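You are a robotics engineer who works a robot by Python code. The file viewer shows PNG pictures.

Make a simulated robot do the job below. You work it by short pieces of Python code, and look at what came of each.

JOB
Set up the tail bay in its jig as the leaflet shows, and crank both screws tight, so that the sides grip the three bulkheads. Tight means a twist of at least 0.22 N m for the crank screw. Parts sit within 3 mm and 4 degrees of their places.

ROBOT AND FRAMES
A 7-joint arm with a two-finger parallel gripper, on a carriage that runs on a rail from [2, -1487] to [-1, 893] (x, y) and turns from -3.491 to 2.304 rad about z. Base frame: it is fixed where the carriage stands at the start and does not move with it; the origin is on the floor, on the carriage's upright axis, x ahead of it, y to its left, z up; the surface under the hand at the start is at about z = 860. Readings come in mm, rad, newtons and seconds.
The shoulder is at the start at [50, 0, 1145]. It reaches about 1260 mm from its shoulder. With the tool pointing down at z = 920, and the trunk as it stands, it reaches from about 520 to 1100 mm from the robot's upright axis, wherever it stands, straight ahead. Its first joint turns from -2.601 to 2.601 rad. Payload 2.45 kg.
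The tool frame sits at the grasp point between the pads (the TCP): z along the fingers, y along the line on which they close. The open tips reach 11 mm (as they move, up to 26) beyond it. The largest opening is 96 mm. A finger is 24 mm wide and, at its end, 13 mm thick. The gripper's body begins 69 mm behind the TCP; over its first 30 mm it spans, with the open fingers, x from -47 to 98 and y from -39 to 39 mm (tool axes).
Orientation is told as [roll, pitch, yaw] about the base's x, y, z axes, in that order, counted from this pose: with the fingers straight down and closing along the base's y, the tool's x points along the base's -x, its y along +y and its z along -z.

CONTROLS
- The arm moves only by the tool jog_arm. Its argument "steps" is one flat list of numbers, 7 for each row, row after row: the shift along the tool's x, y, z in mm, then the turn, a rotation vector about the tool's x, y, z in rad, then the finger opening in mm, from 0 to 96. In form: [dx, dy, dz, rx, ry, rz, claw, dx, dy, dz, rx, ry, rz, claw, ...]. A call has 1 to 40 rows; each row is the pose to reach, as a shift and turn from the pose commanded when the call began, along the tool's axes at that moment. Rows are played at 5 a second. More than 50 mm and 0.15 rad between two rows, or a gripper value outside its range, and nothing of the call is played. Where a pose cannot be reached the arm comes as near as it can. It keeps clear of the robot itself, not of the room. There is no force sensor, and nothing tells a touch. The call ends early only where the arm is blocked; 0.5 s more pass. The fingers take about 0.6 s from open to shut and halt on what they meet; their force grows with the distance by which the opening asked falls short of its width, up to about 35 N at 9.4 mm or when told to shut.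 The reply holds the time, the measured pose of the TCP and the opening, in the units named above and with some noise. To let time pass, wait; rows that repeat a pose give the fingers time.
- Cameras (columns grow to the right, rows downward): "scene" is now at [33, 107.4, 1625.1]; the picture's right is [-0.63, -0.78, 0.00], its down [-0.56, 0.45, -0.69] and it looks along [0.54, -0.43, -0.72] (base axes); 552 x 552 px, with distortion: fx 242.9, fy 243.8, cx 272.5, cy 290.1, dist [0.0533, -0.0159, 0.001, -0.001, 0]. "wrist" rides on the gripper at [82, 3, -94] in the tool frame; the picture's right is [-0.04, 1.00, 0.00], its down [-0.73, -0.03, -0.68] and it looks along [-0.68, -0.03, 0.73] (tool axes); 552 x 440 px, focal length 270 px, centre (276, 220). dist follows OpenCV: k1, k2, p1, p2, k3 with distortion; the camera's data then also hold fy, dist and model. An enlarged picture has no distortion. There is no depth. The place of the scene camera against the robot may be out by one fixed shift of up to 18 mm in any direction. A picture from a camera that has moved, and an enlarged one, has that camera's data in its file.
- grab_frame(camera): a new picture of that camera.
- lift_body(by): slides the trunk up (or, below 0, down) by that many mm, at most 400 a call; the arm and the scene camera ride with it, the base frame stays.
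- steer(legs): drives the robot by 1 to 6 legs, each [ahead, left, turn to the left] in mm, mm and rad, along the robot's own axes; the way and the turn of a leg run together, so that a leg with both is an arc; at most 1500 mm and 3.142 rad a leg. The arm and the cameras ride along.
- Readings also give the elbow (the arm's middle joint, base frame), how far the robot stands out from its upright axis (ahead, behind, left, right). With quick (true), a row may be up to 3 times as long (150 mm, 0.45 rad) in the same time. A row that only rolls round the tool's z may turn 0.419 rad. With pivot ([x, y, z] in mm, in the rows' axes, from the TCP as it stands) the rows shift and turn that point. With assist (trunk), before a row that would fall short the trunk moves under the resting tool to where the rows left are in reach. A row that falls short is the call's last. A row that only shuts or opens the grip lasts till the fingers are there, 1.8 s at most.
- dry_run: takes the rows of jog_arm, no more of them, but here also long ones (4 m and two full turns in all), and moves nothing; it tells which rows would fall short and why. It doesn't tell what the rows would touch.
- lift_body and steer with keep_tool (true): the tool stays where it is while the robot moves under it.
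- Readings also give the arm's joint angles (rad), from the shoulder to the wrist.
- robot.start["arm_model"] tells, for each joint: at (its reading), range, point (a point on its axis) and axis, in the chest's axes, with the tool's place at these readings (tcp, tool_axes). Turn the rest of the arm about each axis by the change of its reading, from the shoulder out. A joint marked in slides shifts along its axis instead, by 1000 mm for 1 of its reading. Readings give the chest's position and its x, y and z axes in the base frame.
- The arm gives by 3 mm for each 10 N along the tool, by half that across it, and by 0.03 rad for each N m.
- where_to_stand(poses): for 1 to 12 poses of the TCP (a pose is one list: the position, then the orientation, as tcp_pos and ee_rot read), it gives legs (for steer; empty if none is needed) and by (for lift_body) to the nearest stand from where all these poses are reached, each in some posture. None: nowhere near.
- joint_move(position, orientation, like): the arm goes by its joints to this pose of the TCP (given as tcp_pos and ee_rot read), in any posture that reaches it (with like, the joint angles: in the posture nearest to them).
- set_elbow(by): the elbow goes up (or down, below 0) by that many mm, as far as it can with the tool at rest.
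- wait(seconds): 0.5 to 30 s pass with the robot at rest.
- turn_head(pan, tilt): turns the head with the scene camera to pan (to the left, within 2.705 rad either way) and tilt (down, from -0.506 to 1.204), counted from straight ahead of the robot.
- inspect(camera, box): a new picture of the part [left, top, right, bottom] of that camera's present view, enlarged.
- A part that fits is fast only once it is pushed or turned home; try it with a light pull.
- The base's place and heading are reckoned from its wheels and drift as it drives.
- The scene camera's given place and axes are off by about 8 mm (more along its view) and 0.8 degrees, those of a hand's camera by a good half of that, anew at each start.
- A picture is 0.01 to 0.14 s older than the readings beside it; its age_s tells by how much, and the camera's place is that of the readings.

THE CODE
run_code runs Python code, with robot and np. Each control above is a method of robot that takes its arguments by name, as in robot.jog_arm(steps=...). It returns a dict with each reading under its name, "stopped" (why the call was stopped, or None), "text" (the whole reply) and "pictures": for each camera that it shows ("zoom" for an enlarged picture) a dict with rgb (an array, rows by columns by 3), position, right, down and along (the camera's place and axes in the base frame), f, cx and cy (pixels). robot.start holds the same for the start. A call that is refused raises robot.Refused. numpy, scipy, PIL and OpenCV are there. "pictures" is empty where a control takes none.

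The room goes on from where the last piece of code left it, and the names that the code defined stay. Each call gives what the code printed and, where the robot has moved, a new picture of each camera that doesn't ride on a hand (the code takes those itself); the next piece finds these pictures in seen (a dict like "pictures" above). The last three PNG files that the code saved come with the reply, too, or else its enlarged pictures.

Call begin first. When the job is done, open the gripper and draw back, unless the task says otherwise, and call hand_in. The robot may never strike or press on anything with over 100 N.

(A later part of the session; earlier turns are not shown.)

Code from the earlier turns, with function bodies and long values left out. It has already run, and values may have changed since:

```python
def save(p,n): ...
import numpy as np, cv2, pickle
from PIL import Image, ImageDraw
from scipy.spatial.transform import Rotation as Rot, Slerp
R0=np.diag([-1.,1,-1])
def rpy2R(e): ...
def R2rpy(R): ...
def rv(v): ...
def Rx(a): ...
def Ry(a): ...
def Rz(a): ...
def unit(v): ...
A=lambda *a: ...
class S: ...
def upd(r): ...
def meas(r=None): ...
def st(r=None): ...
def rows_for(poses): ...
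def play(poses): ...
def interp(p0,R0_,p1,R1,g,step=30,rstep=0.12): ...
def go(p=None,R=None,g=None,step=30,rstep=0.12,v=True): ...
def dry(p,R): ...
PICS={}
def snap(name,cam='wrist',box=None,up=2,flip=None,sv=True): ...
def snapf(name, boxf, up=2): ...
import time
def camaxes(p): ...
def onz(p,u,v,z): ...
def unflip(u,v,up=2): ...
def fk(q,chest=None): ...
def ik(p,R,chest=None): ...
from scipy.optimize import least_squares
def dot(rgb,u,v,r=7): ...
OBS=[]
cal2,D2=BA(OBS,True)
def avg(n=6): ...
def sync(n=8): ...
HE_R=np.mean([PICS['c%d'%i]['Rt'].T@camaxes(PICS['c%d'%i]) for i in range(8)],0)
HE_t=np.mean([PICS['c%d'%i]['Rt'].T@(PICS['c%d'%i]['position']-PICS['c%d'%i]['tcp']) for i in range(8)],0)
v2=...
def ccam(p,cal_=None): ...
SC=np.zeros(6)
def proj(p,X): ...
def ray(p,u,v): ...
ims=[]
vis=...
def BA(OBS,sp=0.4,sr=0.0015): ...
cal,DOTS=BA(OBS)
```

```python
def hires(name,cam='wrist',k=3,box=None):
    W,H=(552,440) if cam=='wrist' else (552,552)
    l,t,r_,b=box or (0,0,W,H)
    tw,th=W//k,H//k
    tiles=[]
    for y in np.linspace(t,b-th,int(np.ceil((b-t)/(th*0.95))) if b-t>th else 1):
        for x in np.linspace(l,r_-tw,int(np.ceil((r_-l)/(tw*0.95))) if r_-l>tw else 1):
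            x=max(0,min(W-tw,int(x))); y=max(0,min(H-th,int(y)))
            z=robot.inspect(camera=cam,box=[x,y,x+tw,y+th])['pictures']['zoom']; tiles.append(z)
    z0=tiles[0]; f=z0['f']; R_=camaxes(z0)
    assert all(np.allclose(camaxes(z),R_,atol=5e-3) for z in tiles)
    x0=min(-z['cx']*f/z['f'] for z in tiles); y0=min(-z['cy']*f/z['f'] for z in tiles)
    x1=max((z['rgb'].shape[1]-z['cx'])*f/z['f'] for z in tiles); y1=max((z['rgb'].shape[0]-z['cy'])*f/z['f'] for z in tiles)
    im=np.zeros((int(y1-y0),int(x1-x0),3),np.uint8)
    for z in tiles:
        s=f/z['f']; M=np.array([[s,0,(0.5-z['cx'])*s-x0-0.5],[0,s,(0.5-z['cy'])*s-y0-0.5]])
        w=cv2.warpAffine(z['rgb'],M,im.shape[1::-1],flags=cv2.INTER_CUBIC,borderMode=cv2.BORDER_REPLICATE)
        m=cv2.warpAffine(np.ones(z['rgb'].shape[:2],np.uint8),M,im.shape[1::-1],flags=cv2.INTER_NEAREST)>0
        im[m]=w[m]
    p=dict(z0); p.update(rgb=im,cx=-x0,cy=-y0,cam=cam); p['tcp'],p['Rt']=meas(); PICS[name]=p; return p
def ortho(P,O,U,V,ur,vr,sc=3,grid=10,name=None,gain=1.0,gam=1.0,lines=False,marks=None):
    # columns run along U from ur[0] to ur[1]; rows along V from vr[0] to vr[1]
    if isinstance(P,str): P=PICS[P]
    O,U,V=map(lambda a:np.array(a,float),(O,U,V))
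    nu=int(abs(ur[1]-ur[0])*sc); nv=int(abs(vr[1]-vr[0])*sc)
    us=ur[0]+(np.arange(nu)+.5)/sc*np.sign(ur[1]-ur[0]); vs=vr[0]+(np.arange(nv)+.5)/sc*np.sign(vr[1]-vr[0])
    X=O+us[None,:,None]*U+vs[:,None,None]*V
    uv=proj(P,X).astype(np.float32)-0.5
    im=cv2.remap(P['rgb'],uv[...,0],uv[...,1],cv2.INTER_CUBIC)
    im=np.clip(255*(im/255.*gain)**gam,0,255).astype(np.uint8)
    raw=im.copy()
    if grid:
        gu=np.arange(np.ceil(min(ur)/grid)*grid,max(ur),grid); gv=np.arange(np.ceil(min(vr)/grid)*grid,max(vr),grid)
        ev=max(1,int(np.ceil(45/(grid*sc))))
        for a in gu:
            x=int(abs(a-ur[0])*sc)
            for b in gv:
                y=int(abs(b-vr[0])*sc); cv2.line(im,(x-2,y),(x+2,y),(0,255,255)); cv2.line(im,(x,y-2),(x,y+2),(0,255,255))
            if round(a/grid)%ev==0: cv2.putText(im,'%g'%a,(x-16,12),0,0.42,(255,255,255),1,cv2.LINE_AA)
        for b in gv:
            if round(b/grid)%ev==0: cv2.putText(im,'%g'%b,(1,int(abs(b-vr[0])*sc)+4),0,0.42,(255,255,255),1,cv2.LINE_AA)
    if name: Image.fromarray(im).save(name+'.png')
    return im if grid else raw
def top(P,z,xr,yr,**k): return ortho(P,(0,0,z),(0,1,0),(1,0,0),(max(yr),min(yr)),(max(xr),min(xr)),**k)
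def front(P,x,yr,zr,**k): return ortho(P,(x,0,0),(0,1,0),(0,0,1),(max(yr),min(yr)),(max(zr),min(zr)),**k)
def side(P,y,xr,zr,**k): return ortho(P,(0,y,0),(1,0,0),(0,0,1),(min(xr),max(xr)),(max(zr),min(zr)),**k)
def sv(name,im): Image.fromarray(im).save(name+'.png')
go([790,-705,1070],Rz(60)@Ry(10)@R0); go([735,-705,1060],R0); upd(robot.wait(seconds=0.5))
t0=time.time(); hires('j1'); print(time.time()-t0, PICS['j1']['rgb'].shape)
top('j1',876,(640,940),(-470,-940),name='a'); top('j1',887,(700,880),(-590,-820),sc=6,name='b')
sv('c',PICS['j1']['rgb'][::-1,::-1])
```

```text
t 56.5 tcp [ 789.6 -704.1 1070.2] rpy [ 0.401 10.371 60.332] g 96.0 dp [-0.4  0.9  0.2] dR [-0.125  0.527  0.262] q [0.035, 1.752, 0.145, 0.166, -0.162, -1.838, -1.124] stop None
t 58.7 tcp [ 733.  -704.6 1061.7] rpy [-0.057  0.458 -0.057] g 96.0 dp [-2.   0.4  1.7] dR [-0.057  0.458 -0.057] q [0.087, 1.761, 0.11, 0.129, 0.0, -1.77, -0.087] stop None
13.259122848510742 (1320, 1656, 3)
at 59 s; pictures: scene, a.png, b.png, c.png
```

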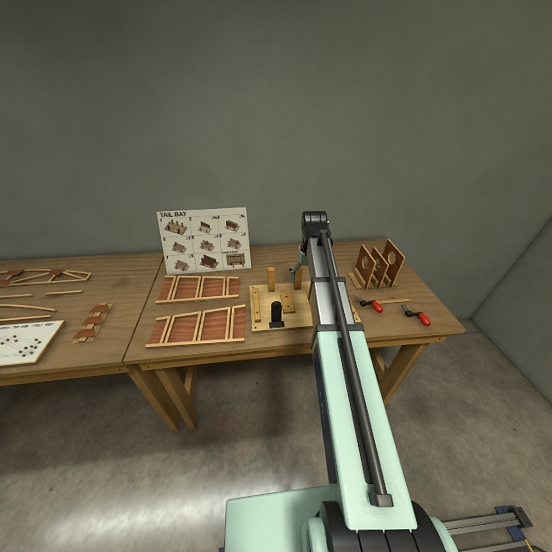

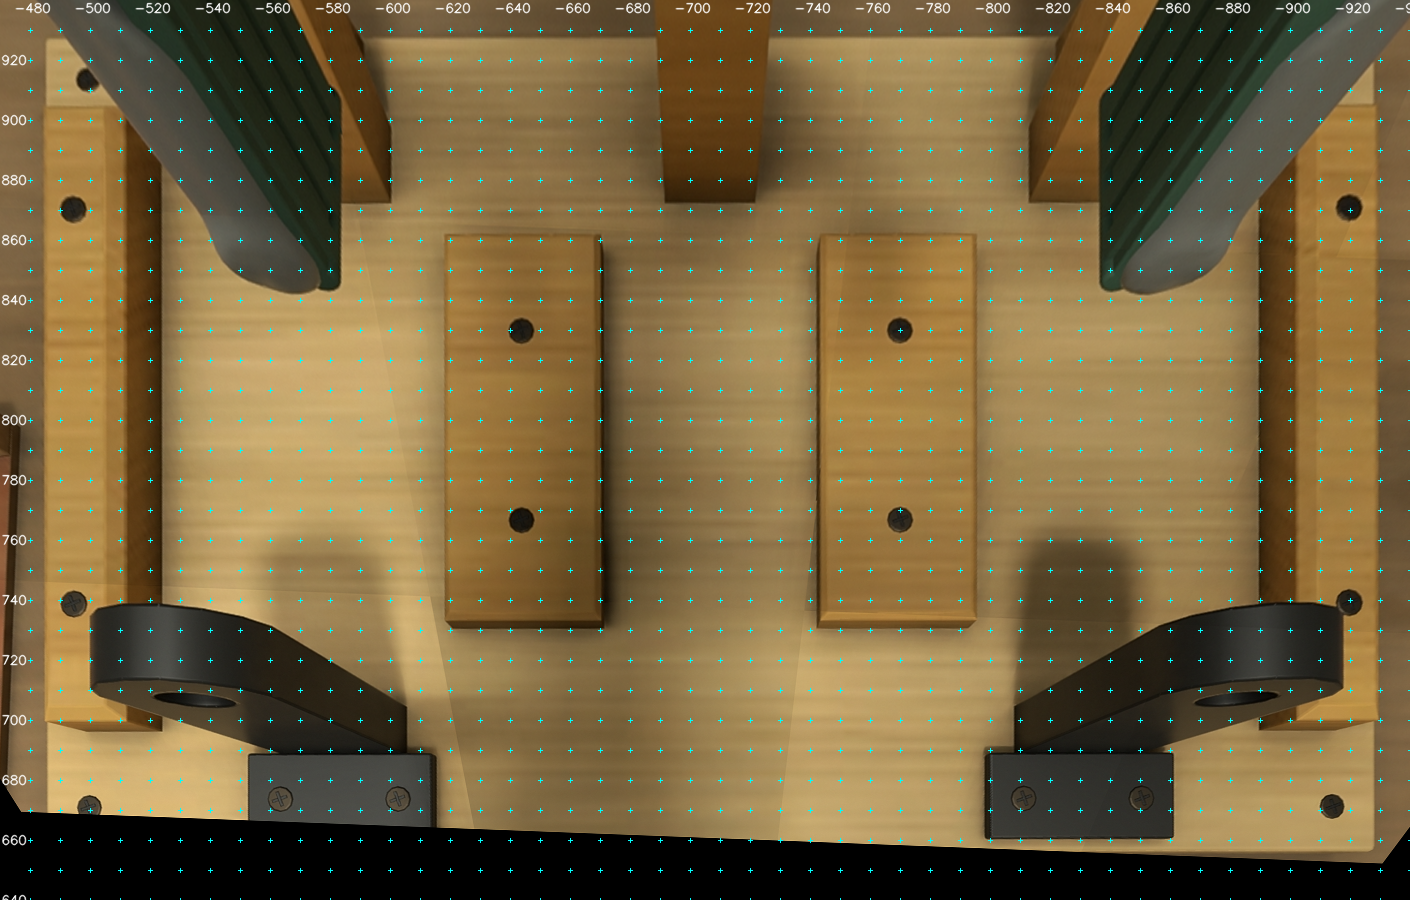

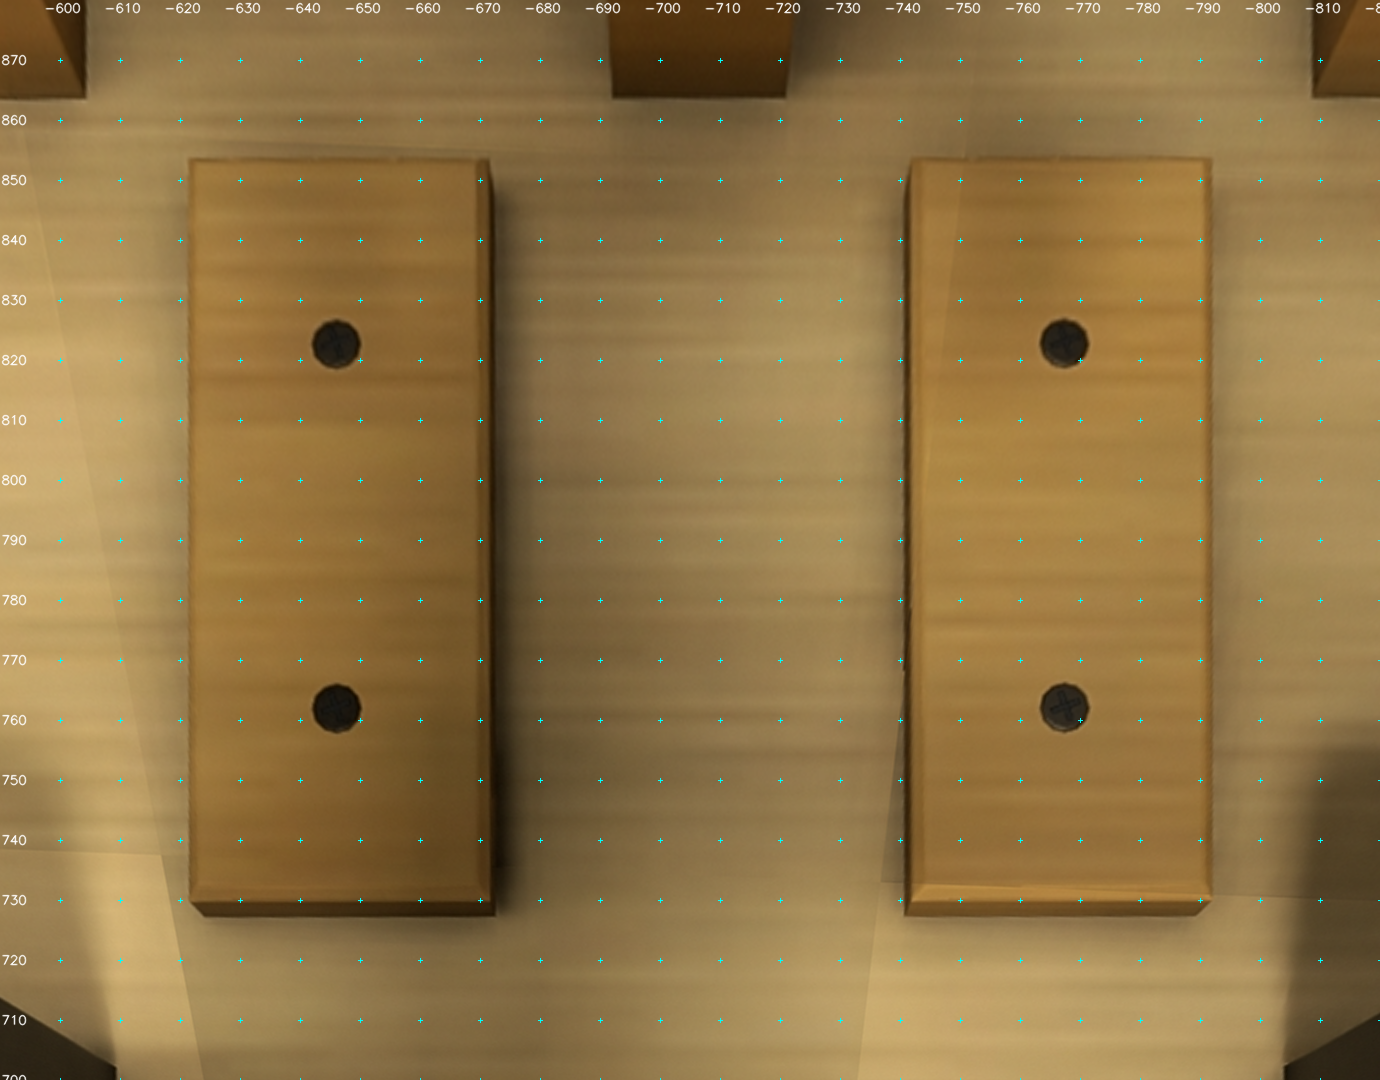

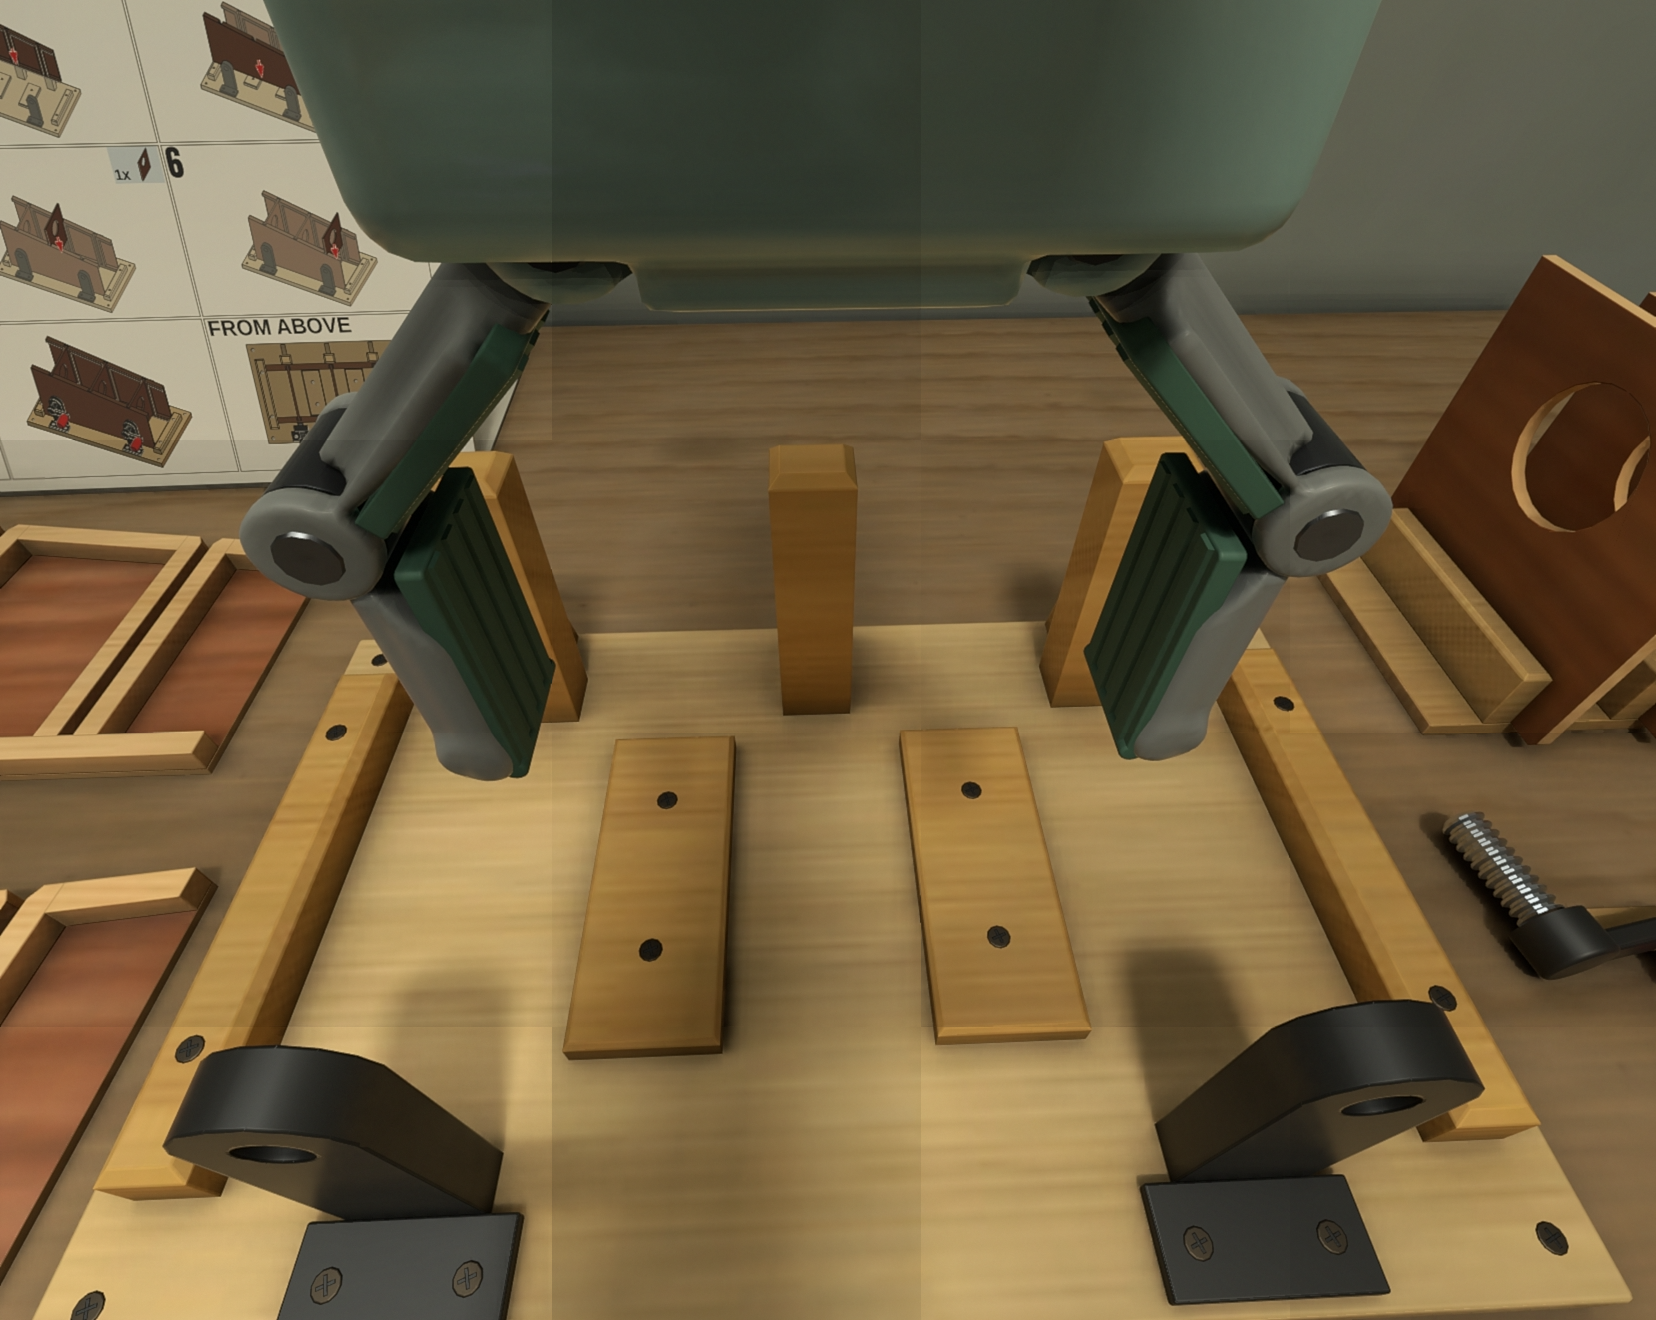

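```python
print(ik([880,-270,1060],Ry(10)@R0))
go([880,-270,1070],Ry(8)@R0); upd(robot.wait(seconds=0.5)); hires('sa1',box=(0,0,552,340))
go([720,-280,1060],Ry(8)@R0); upd(robot.wait(seconds=0.5)); hires('sb1',box=(0,0,552,340))
top('sa1',876,(840,1060),(-50,-460),sc=3.6,name='a'); top('sb1',876,(580,830),(-60,-490),sc=3.6,name='b')
sv('c',PICS['sb1']['rgb'][::-1,::-1])
```

```text
{'q1': np.float64(-0.409), 'q2': np.float64(1.705), 'L': 952, 's1': array([ 0.072, -1.865,  0.424]), 's2': array([-3.069,  1.865, -2.718])}
t 62.9 tcp [ 879.5 -270.3 1070.5] rpy [0.286 8.136 0.057] g 96.0 dp [-0.5 -0.3  0.5] dR [0.284 0.136 0.017] q [-0.412, 1.717, 0.236, 0.253, 0.061, -1.848, 0.421] stop None
t 65.0 tcp [ 718.2 -279.5 1061.8] rpy [0.344 8.021 0.057] g 96.0 dp [-1.8  0.5  1.8] dR [0.34  0.022 0.009] q [-0.483, 1.735, 0.161, 0.176, 0.072, -1.859, 0.496] stop None
at 66 s; pictures: scene, a.png, b.png, c.png
```

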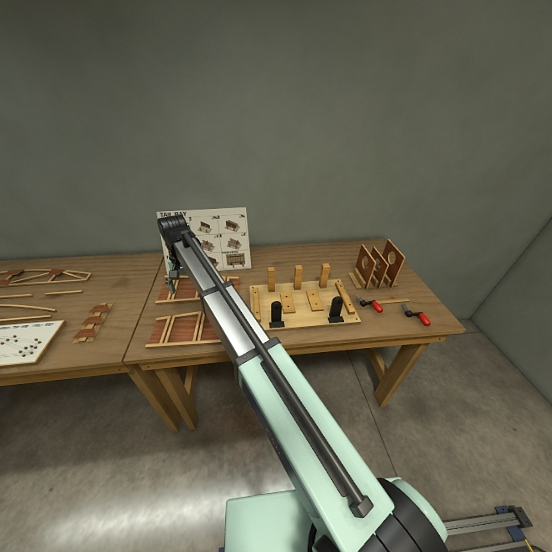

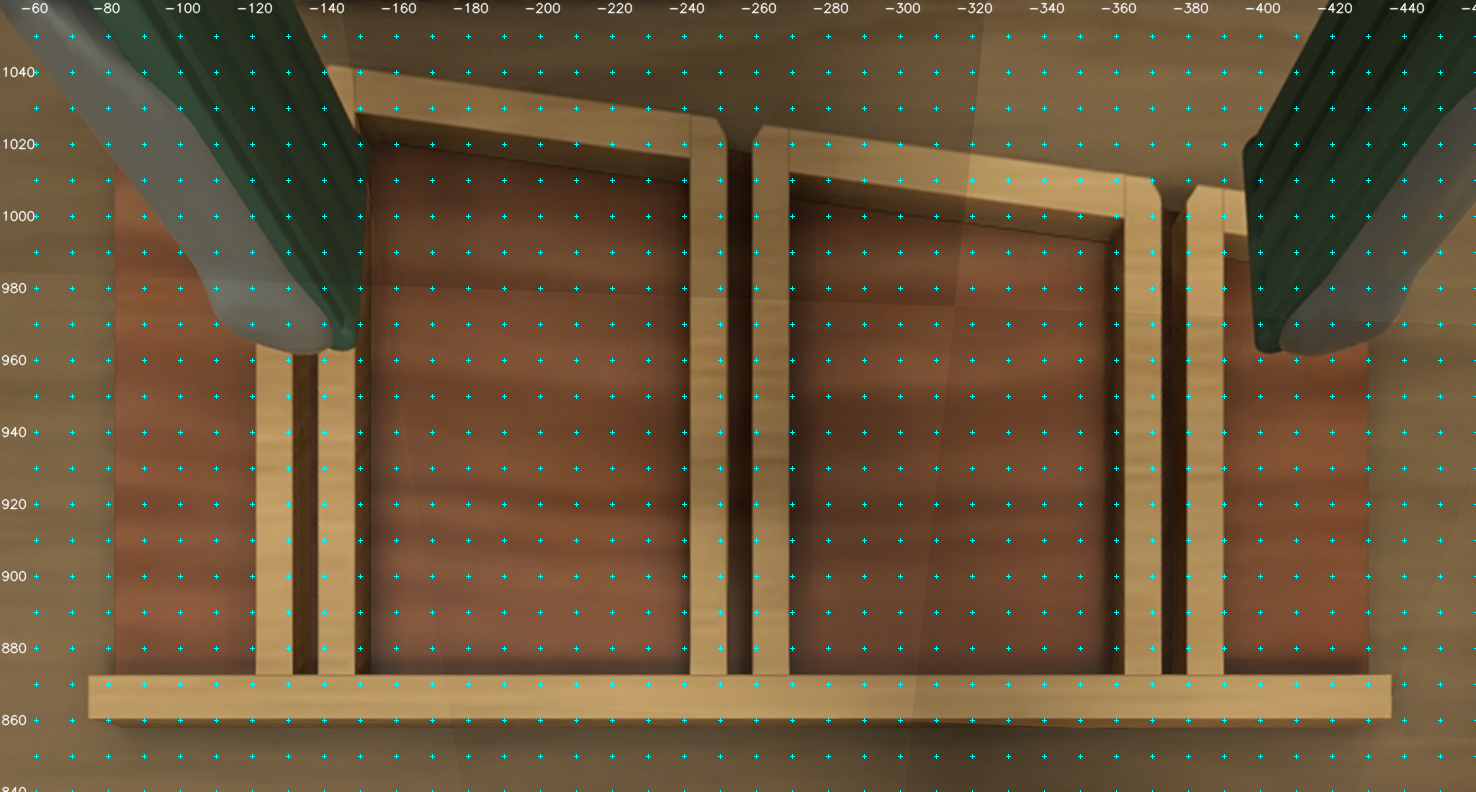

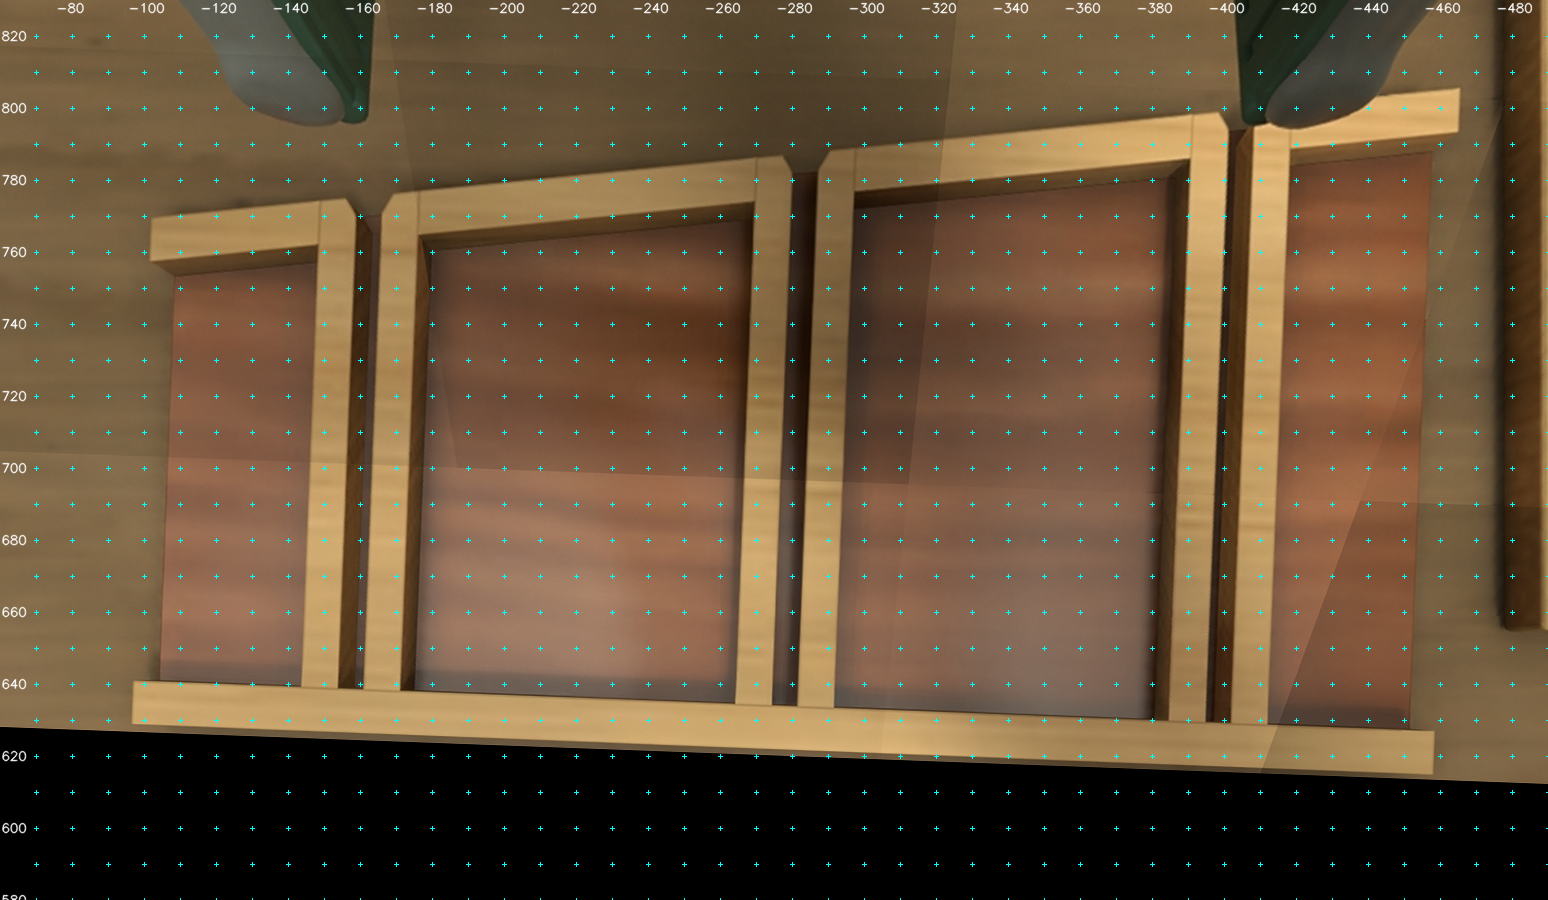

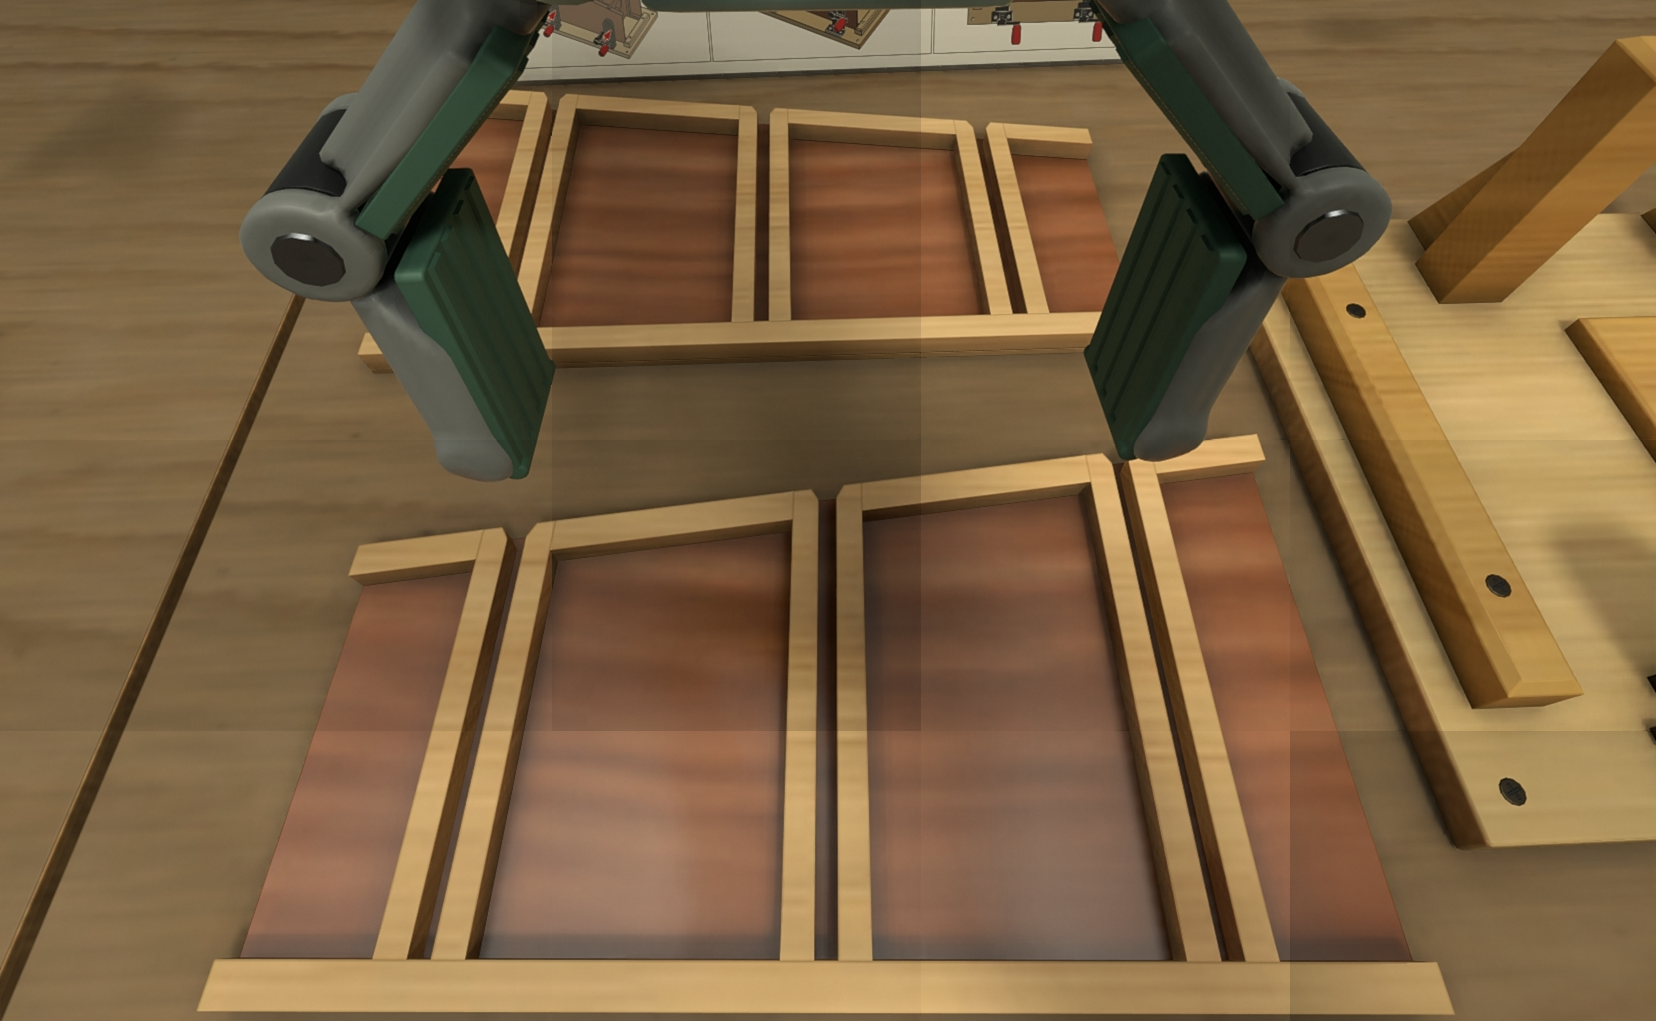

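```python
top('sb1',876,(840,1060),(-50,-460),sc=3.6,name='a')
go([720,-700,1120],R0,v=False); go([760,-1060,1090],Ry(8)@R0); upd(robot.wait(seconds=0.5)); hires('k1',box=(0,0,552,340))
sv('b',PICS['k1']['rgb'][::-1,::-1])
top('k1',871,(600,900),(-920,-1250),sc=4,name='c')
```

```text
t 72.2 tcp [  761.2 -1059.6  1091.3] rpy [0.458 8.308 0.115] g 96.0 dp [1.2 0.4 1.3] dR [0.453 0.308 0.05 ] q [0.513, 1.756, 0.197, 0.209, -0.068, -1.888, -0.532] stop None
at 73 s; pictures: scene, a.png, b.png, c.png
```

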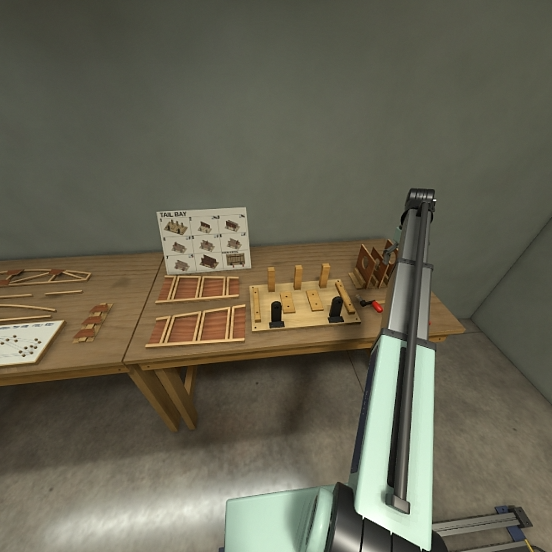

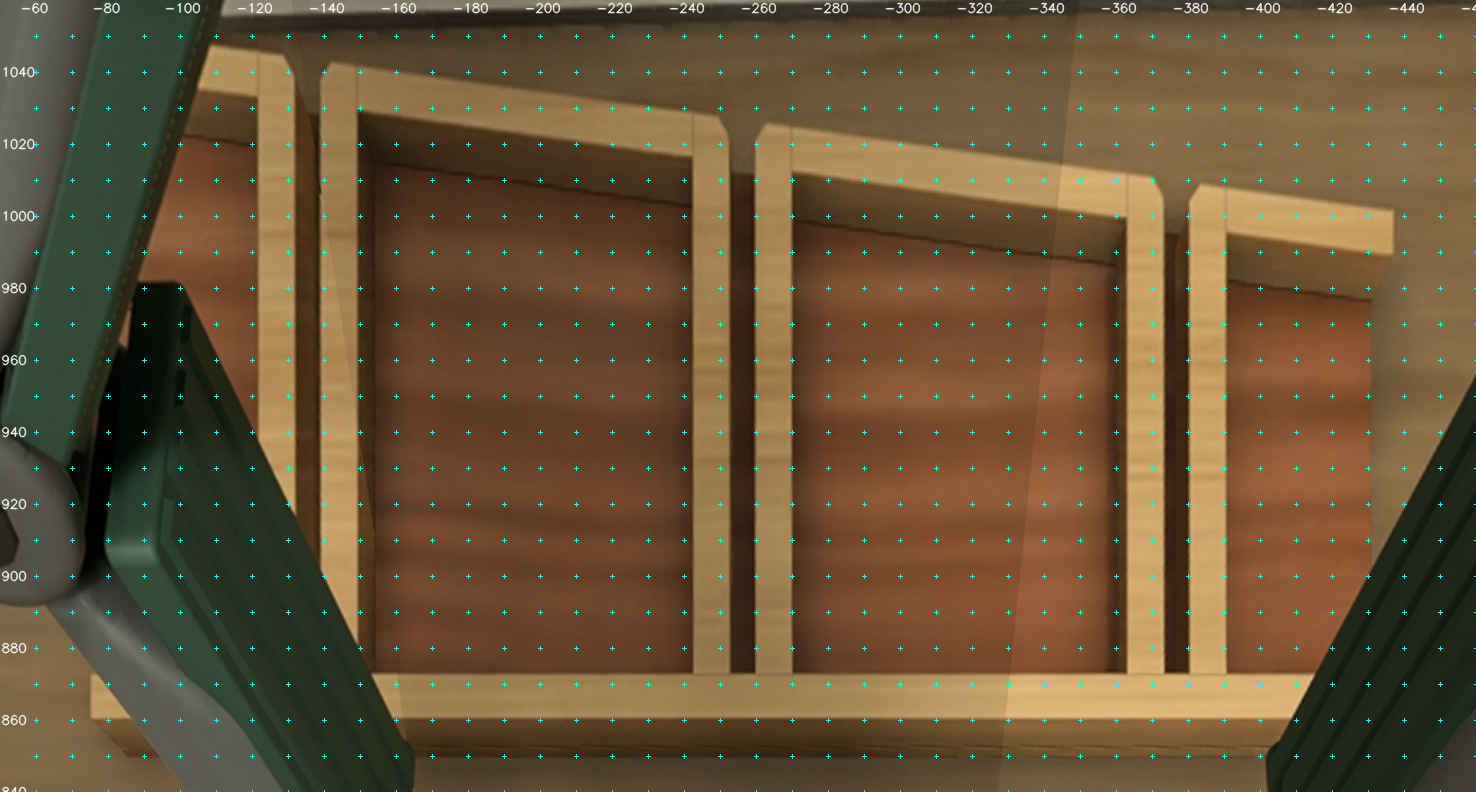

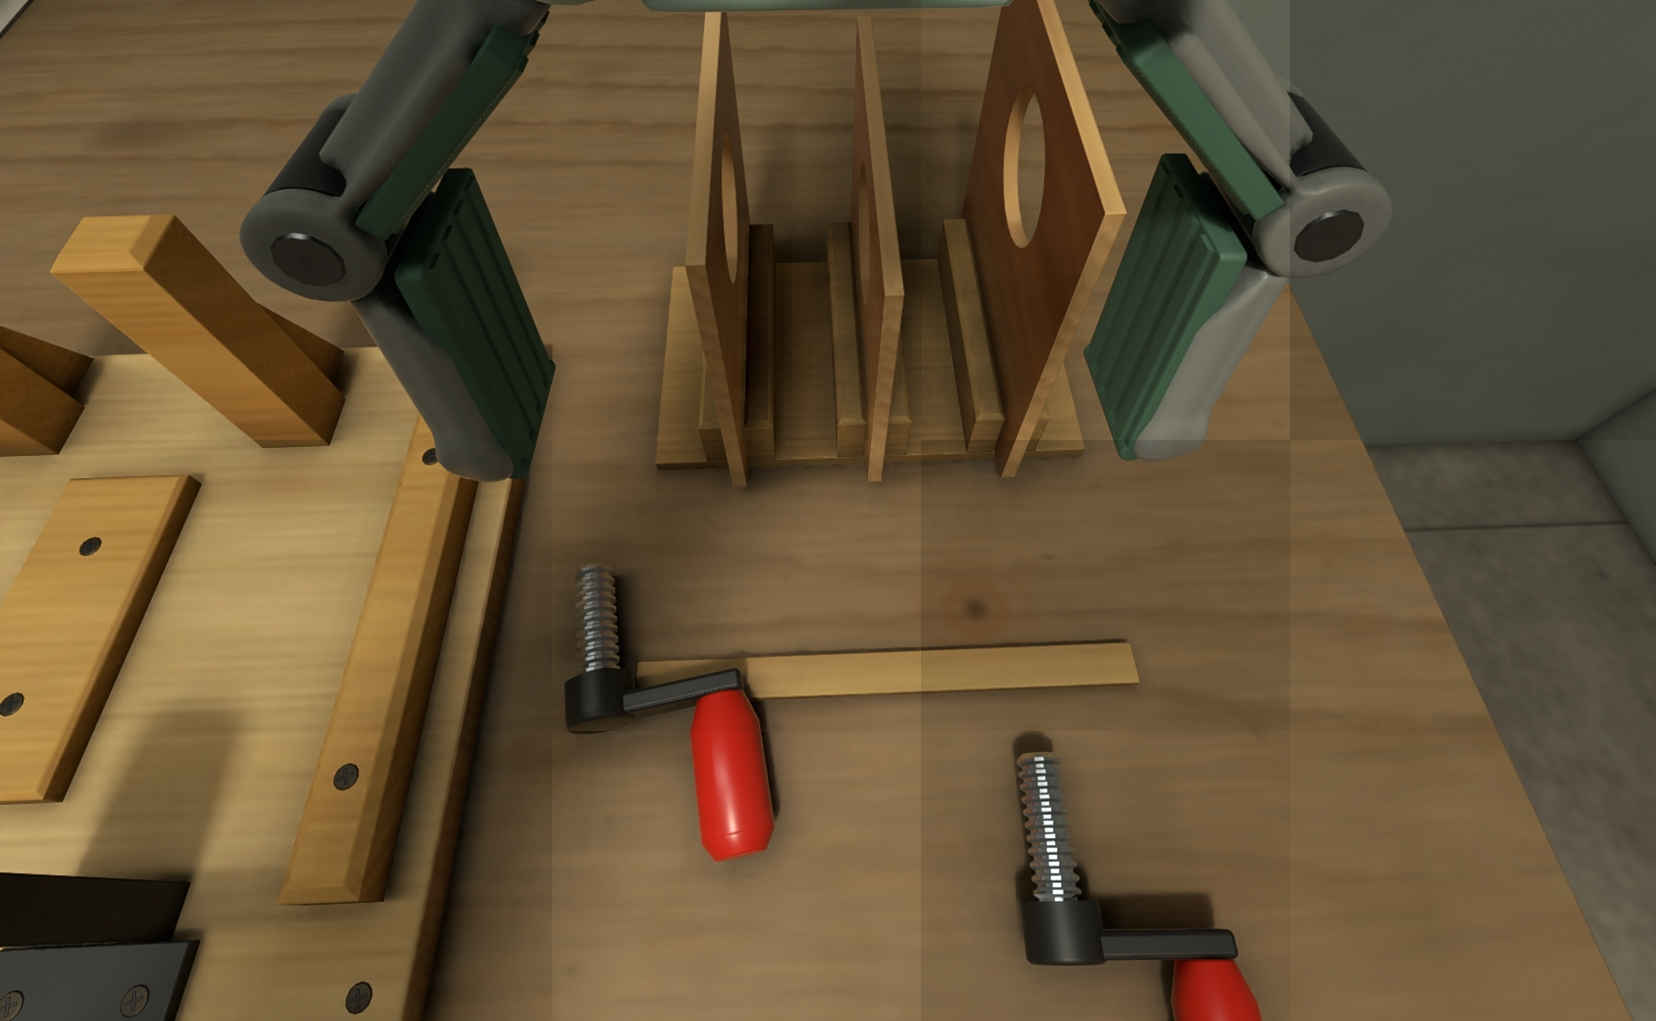

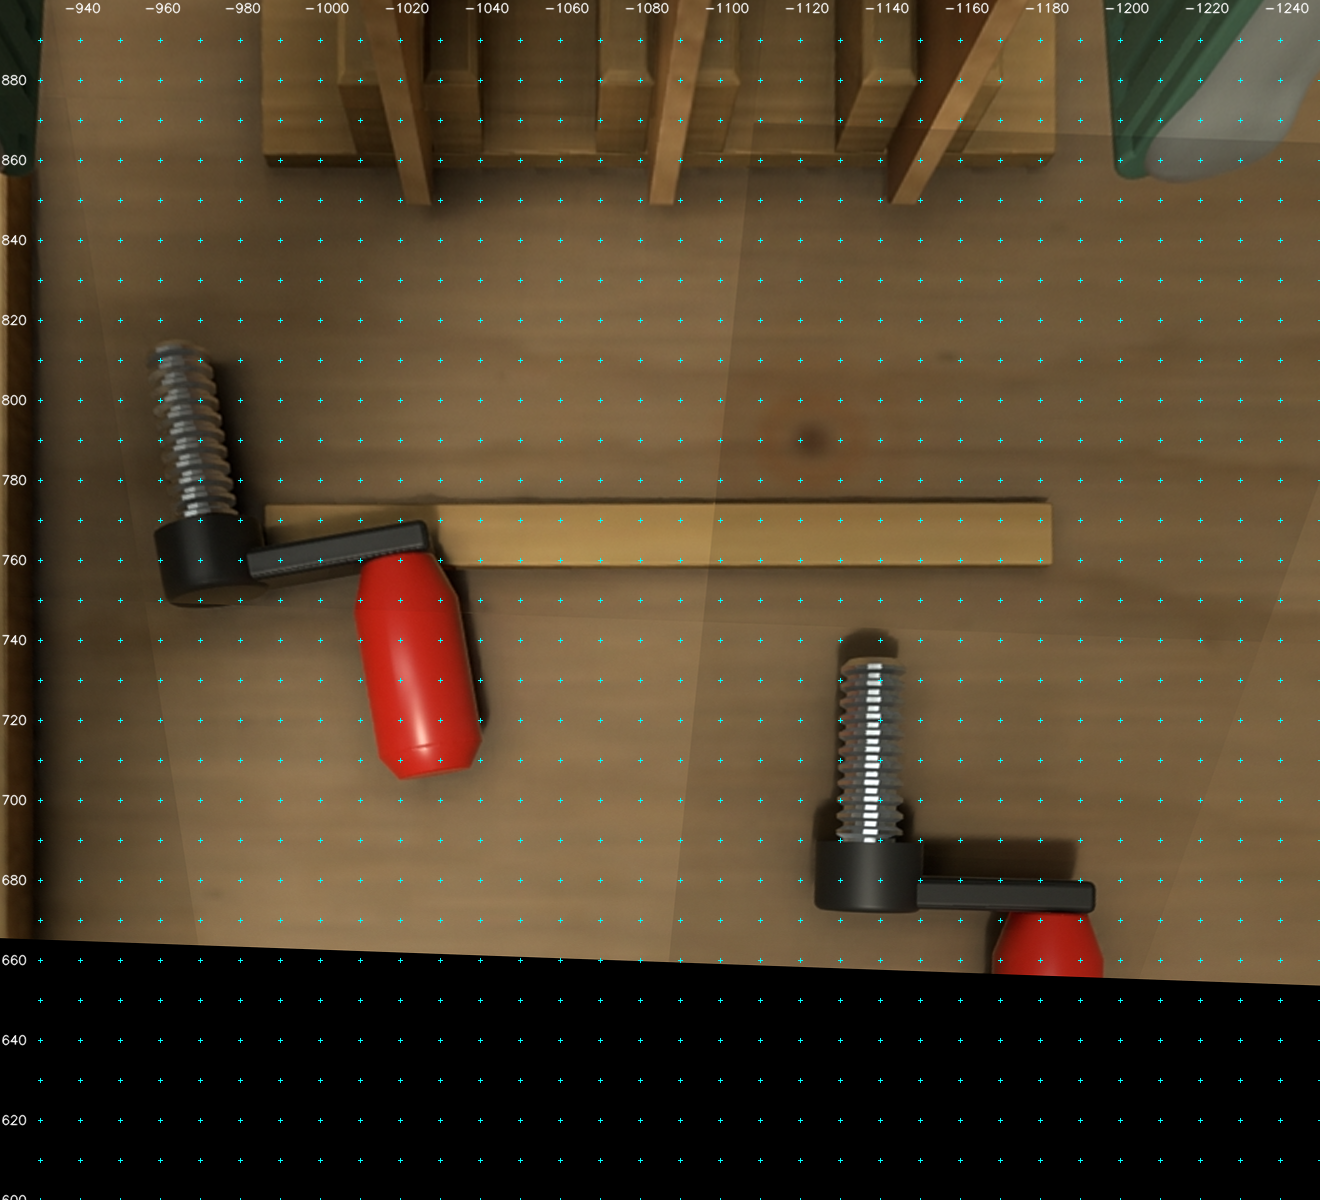

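```python
go([700,-700,1120],R0,v=False)
def toolpic(P):
    # the picture re-expressed in the tool frame, with the mean hand-eye pose
    Q=dict(P); Q['position']=HE_t; Q['right'],Q['down'],Q['along']=HE_R.T; return Q
HE_t=A(81.55,3.5,-93.6); U_,_,V_=np.linalg.svd(HE_R); HE_R=U_@V_
ims=[]
for g in (96,60,40,27,16,6):
    go(g=g,v=False); upd(robot.wait(seconds=0.8)); P=snap('f%d'%g,'wrist',[130,130,420,360],sv=False); Q=toolpic(P)
    print(g,S.last['gripper_width'])
    if g==96:
        a=ortho(Q,(0,48,0),(1,0,0),(0,0,1),(-30,30),(-45,35),sc=8,grid=5); b=ortho(Q,(0,-48,0),(1,0,0),(0,0,1),(-30,30),(-45,35),sc=8,grid=5); sv('a',np.hstack([a,b]))
    ims.append(ortho(Q,(11,0,0),(0,1,0),(0,0,1),(-65,65),(-35,35),sc=6,grid=5))
sv('b',np.vstack([np.hstack(ims[i:i+2]) for i in (0,2,4)]))
go(g=96,v=False)
```

```text
96 96.0
60 59.9
40 39.9
27 26.8
16 16.0
6 5.9
at 86 s; pictures: scene, a.png, b.png
```

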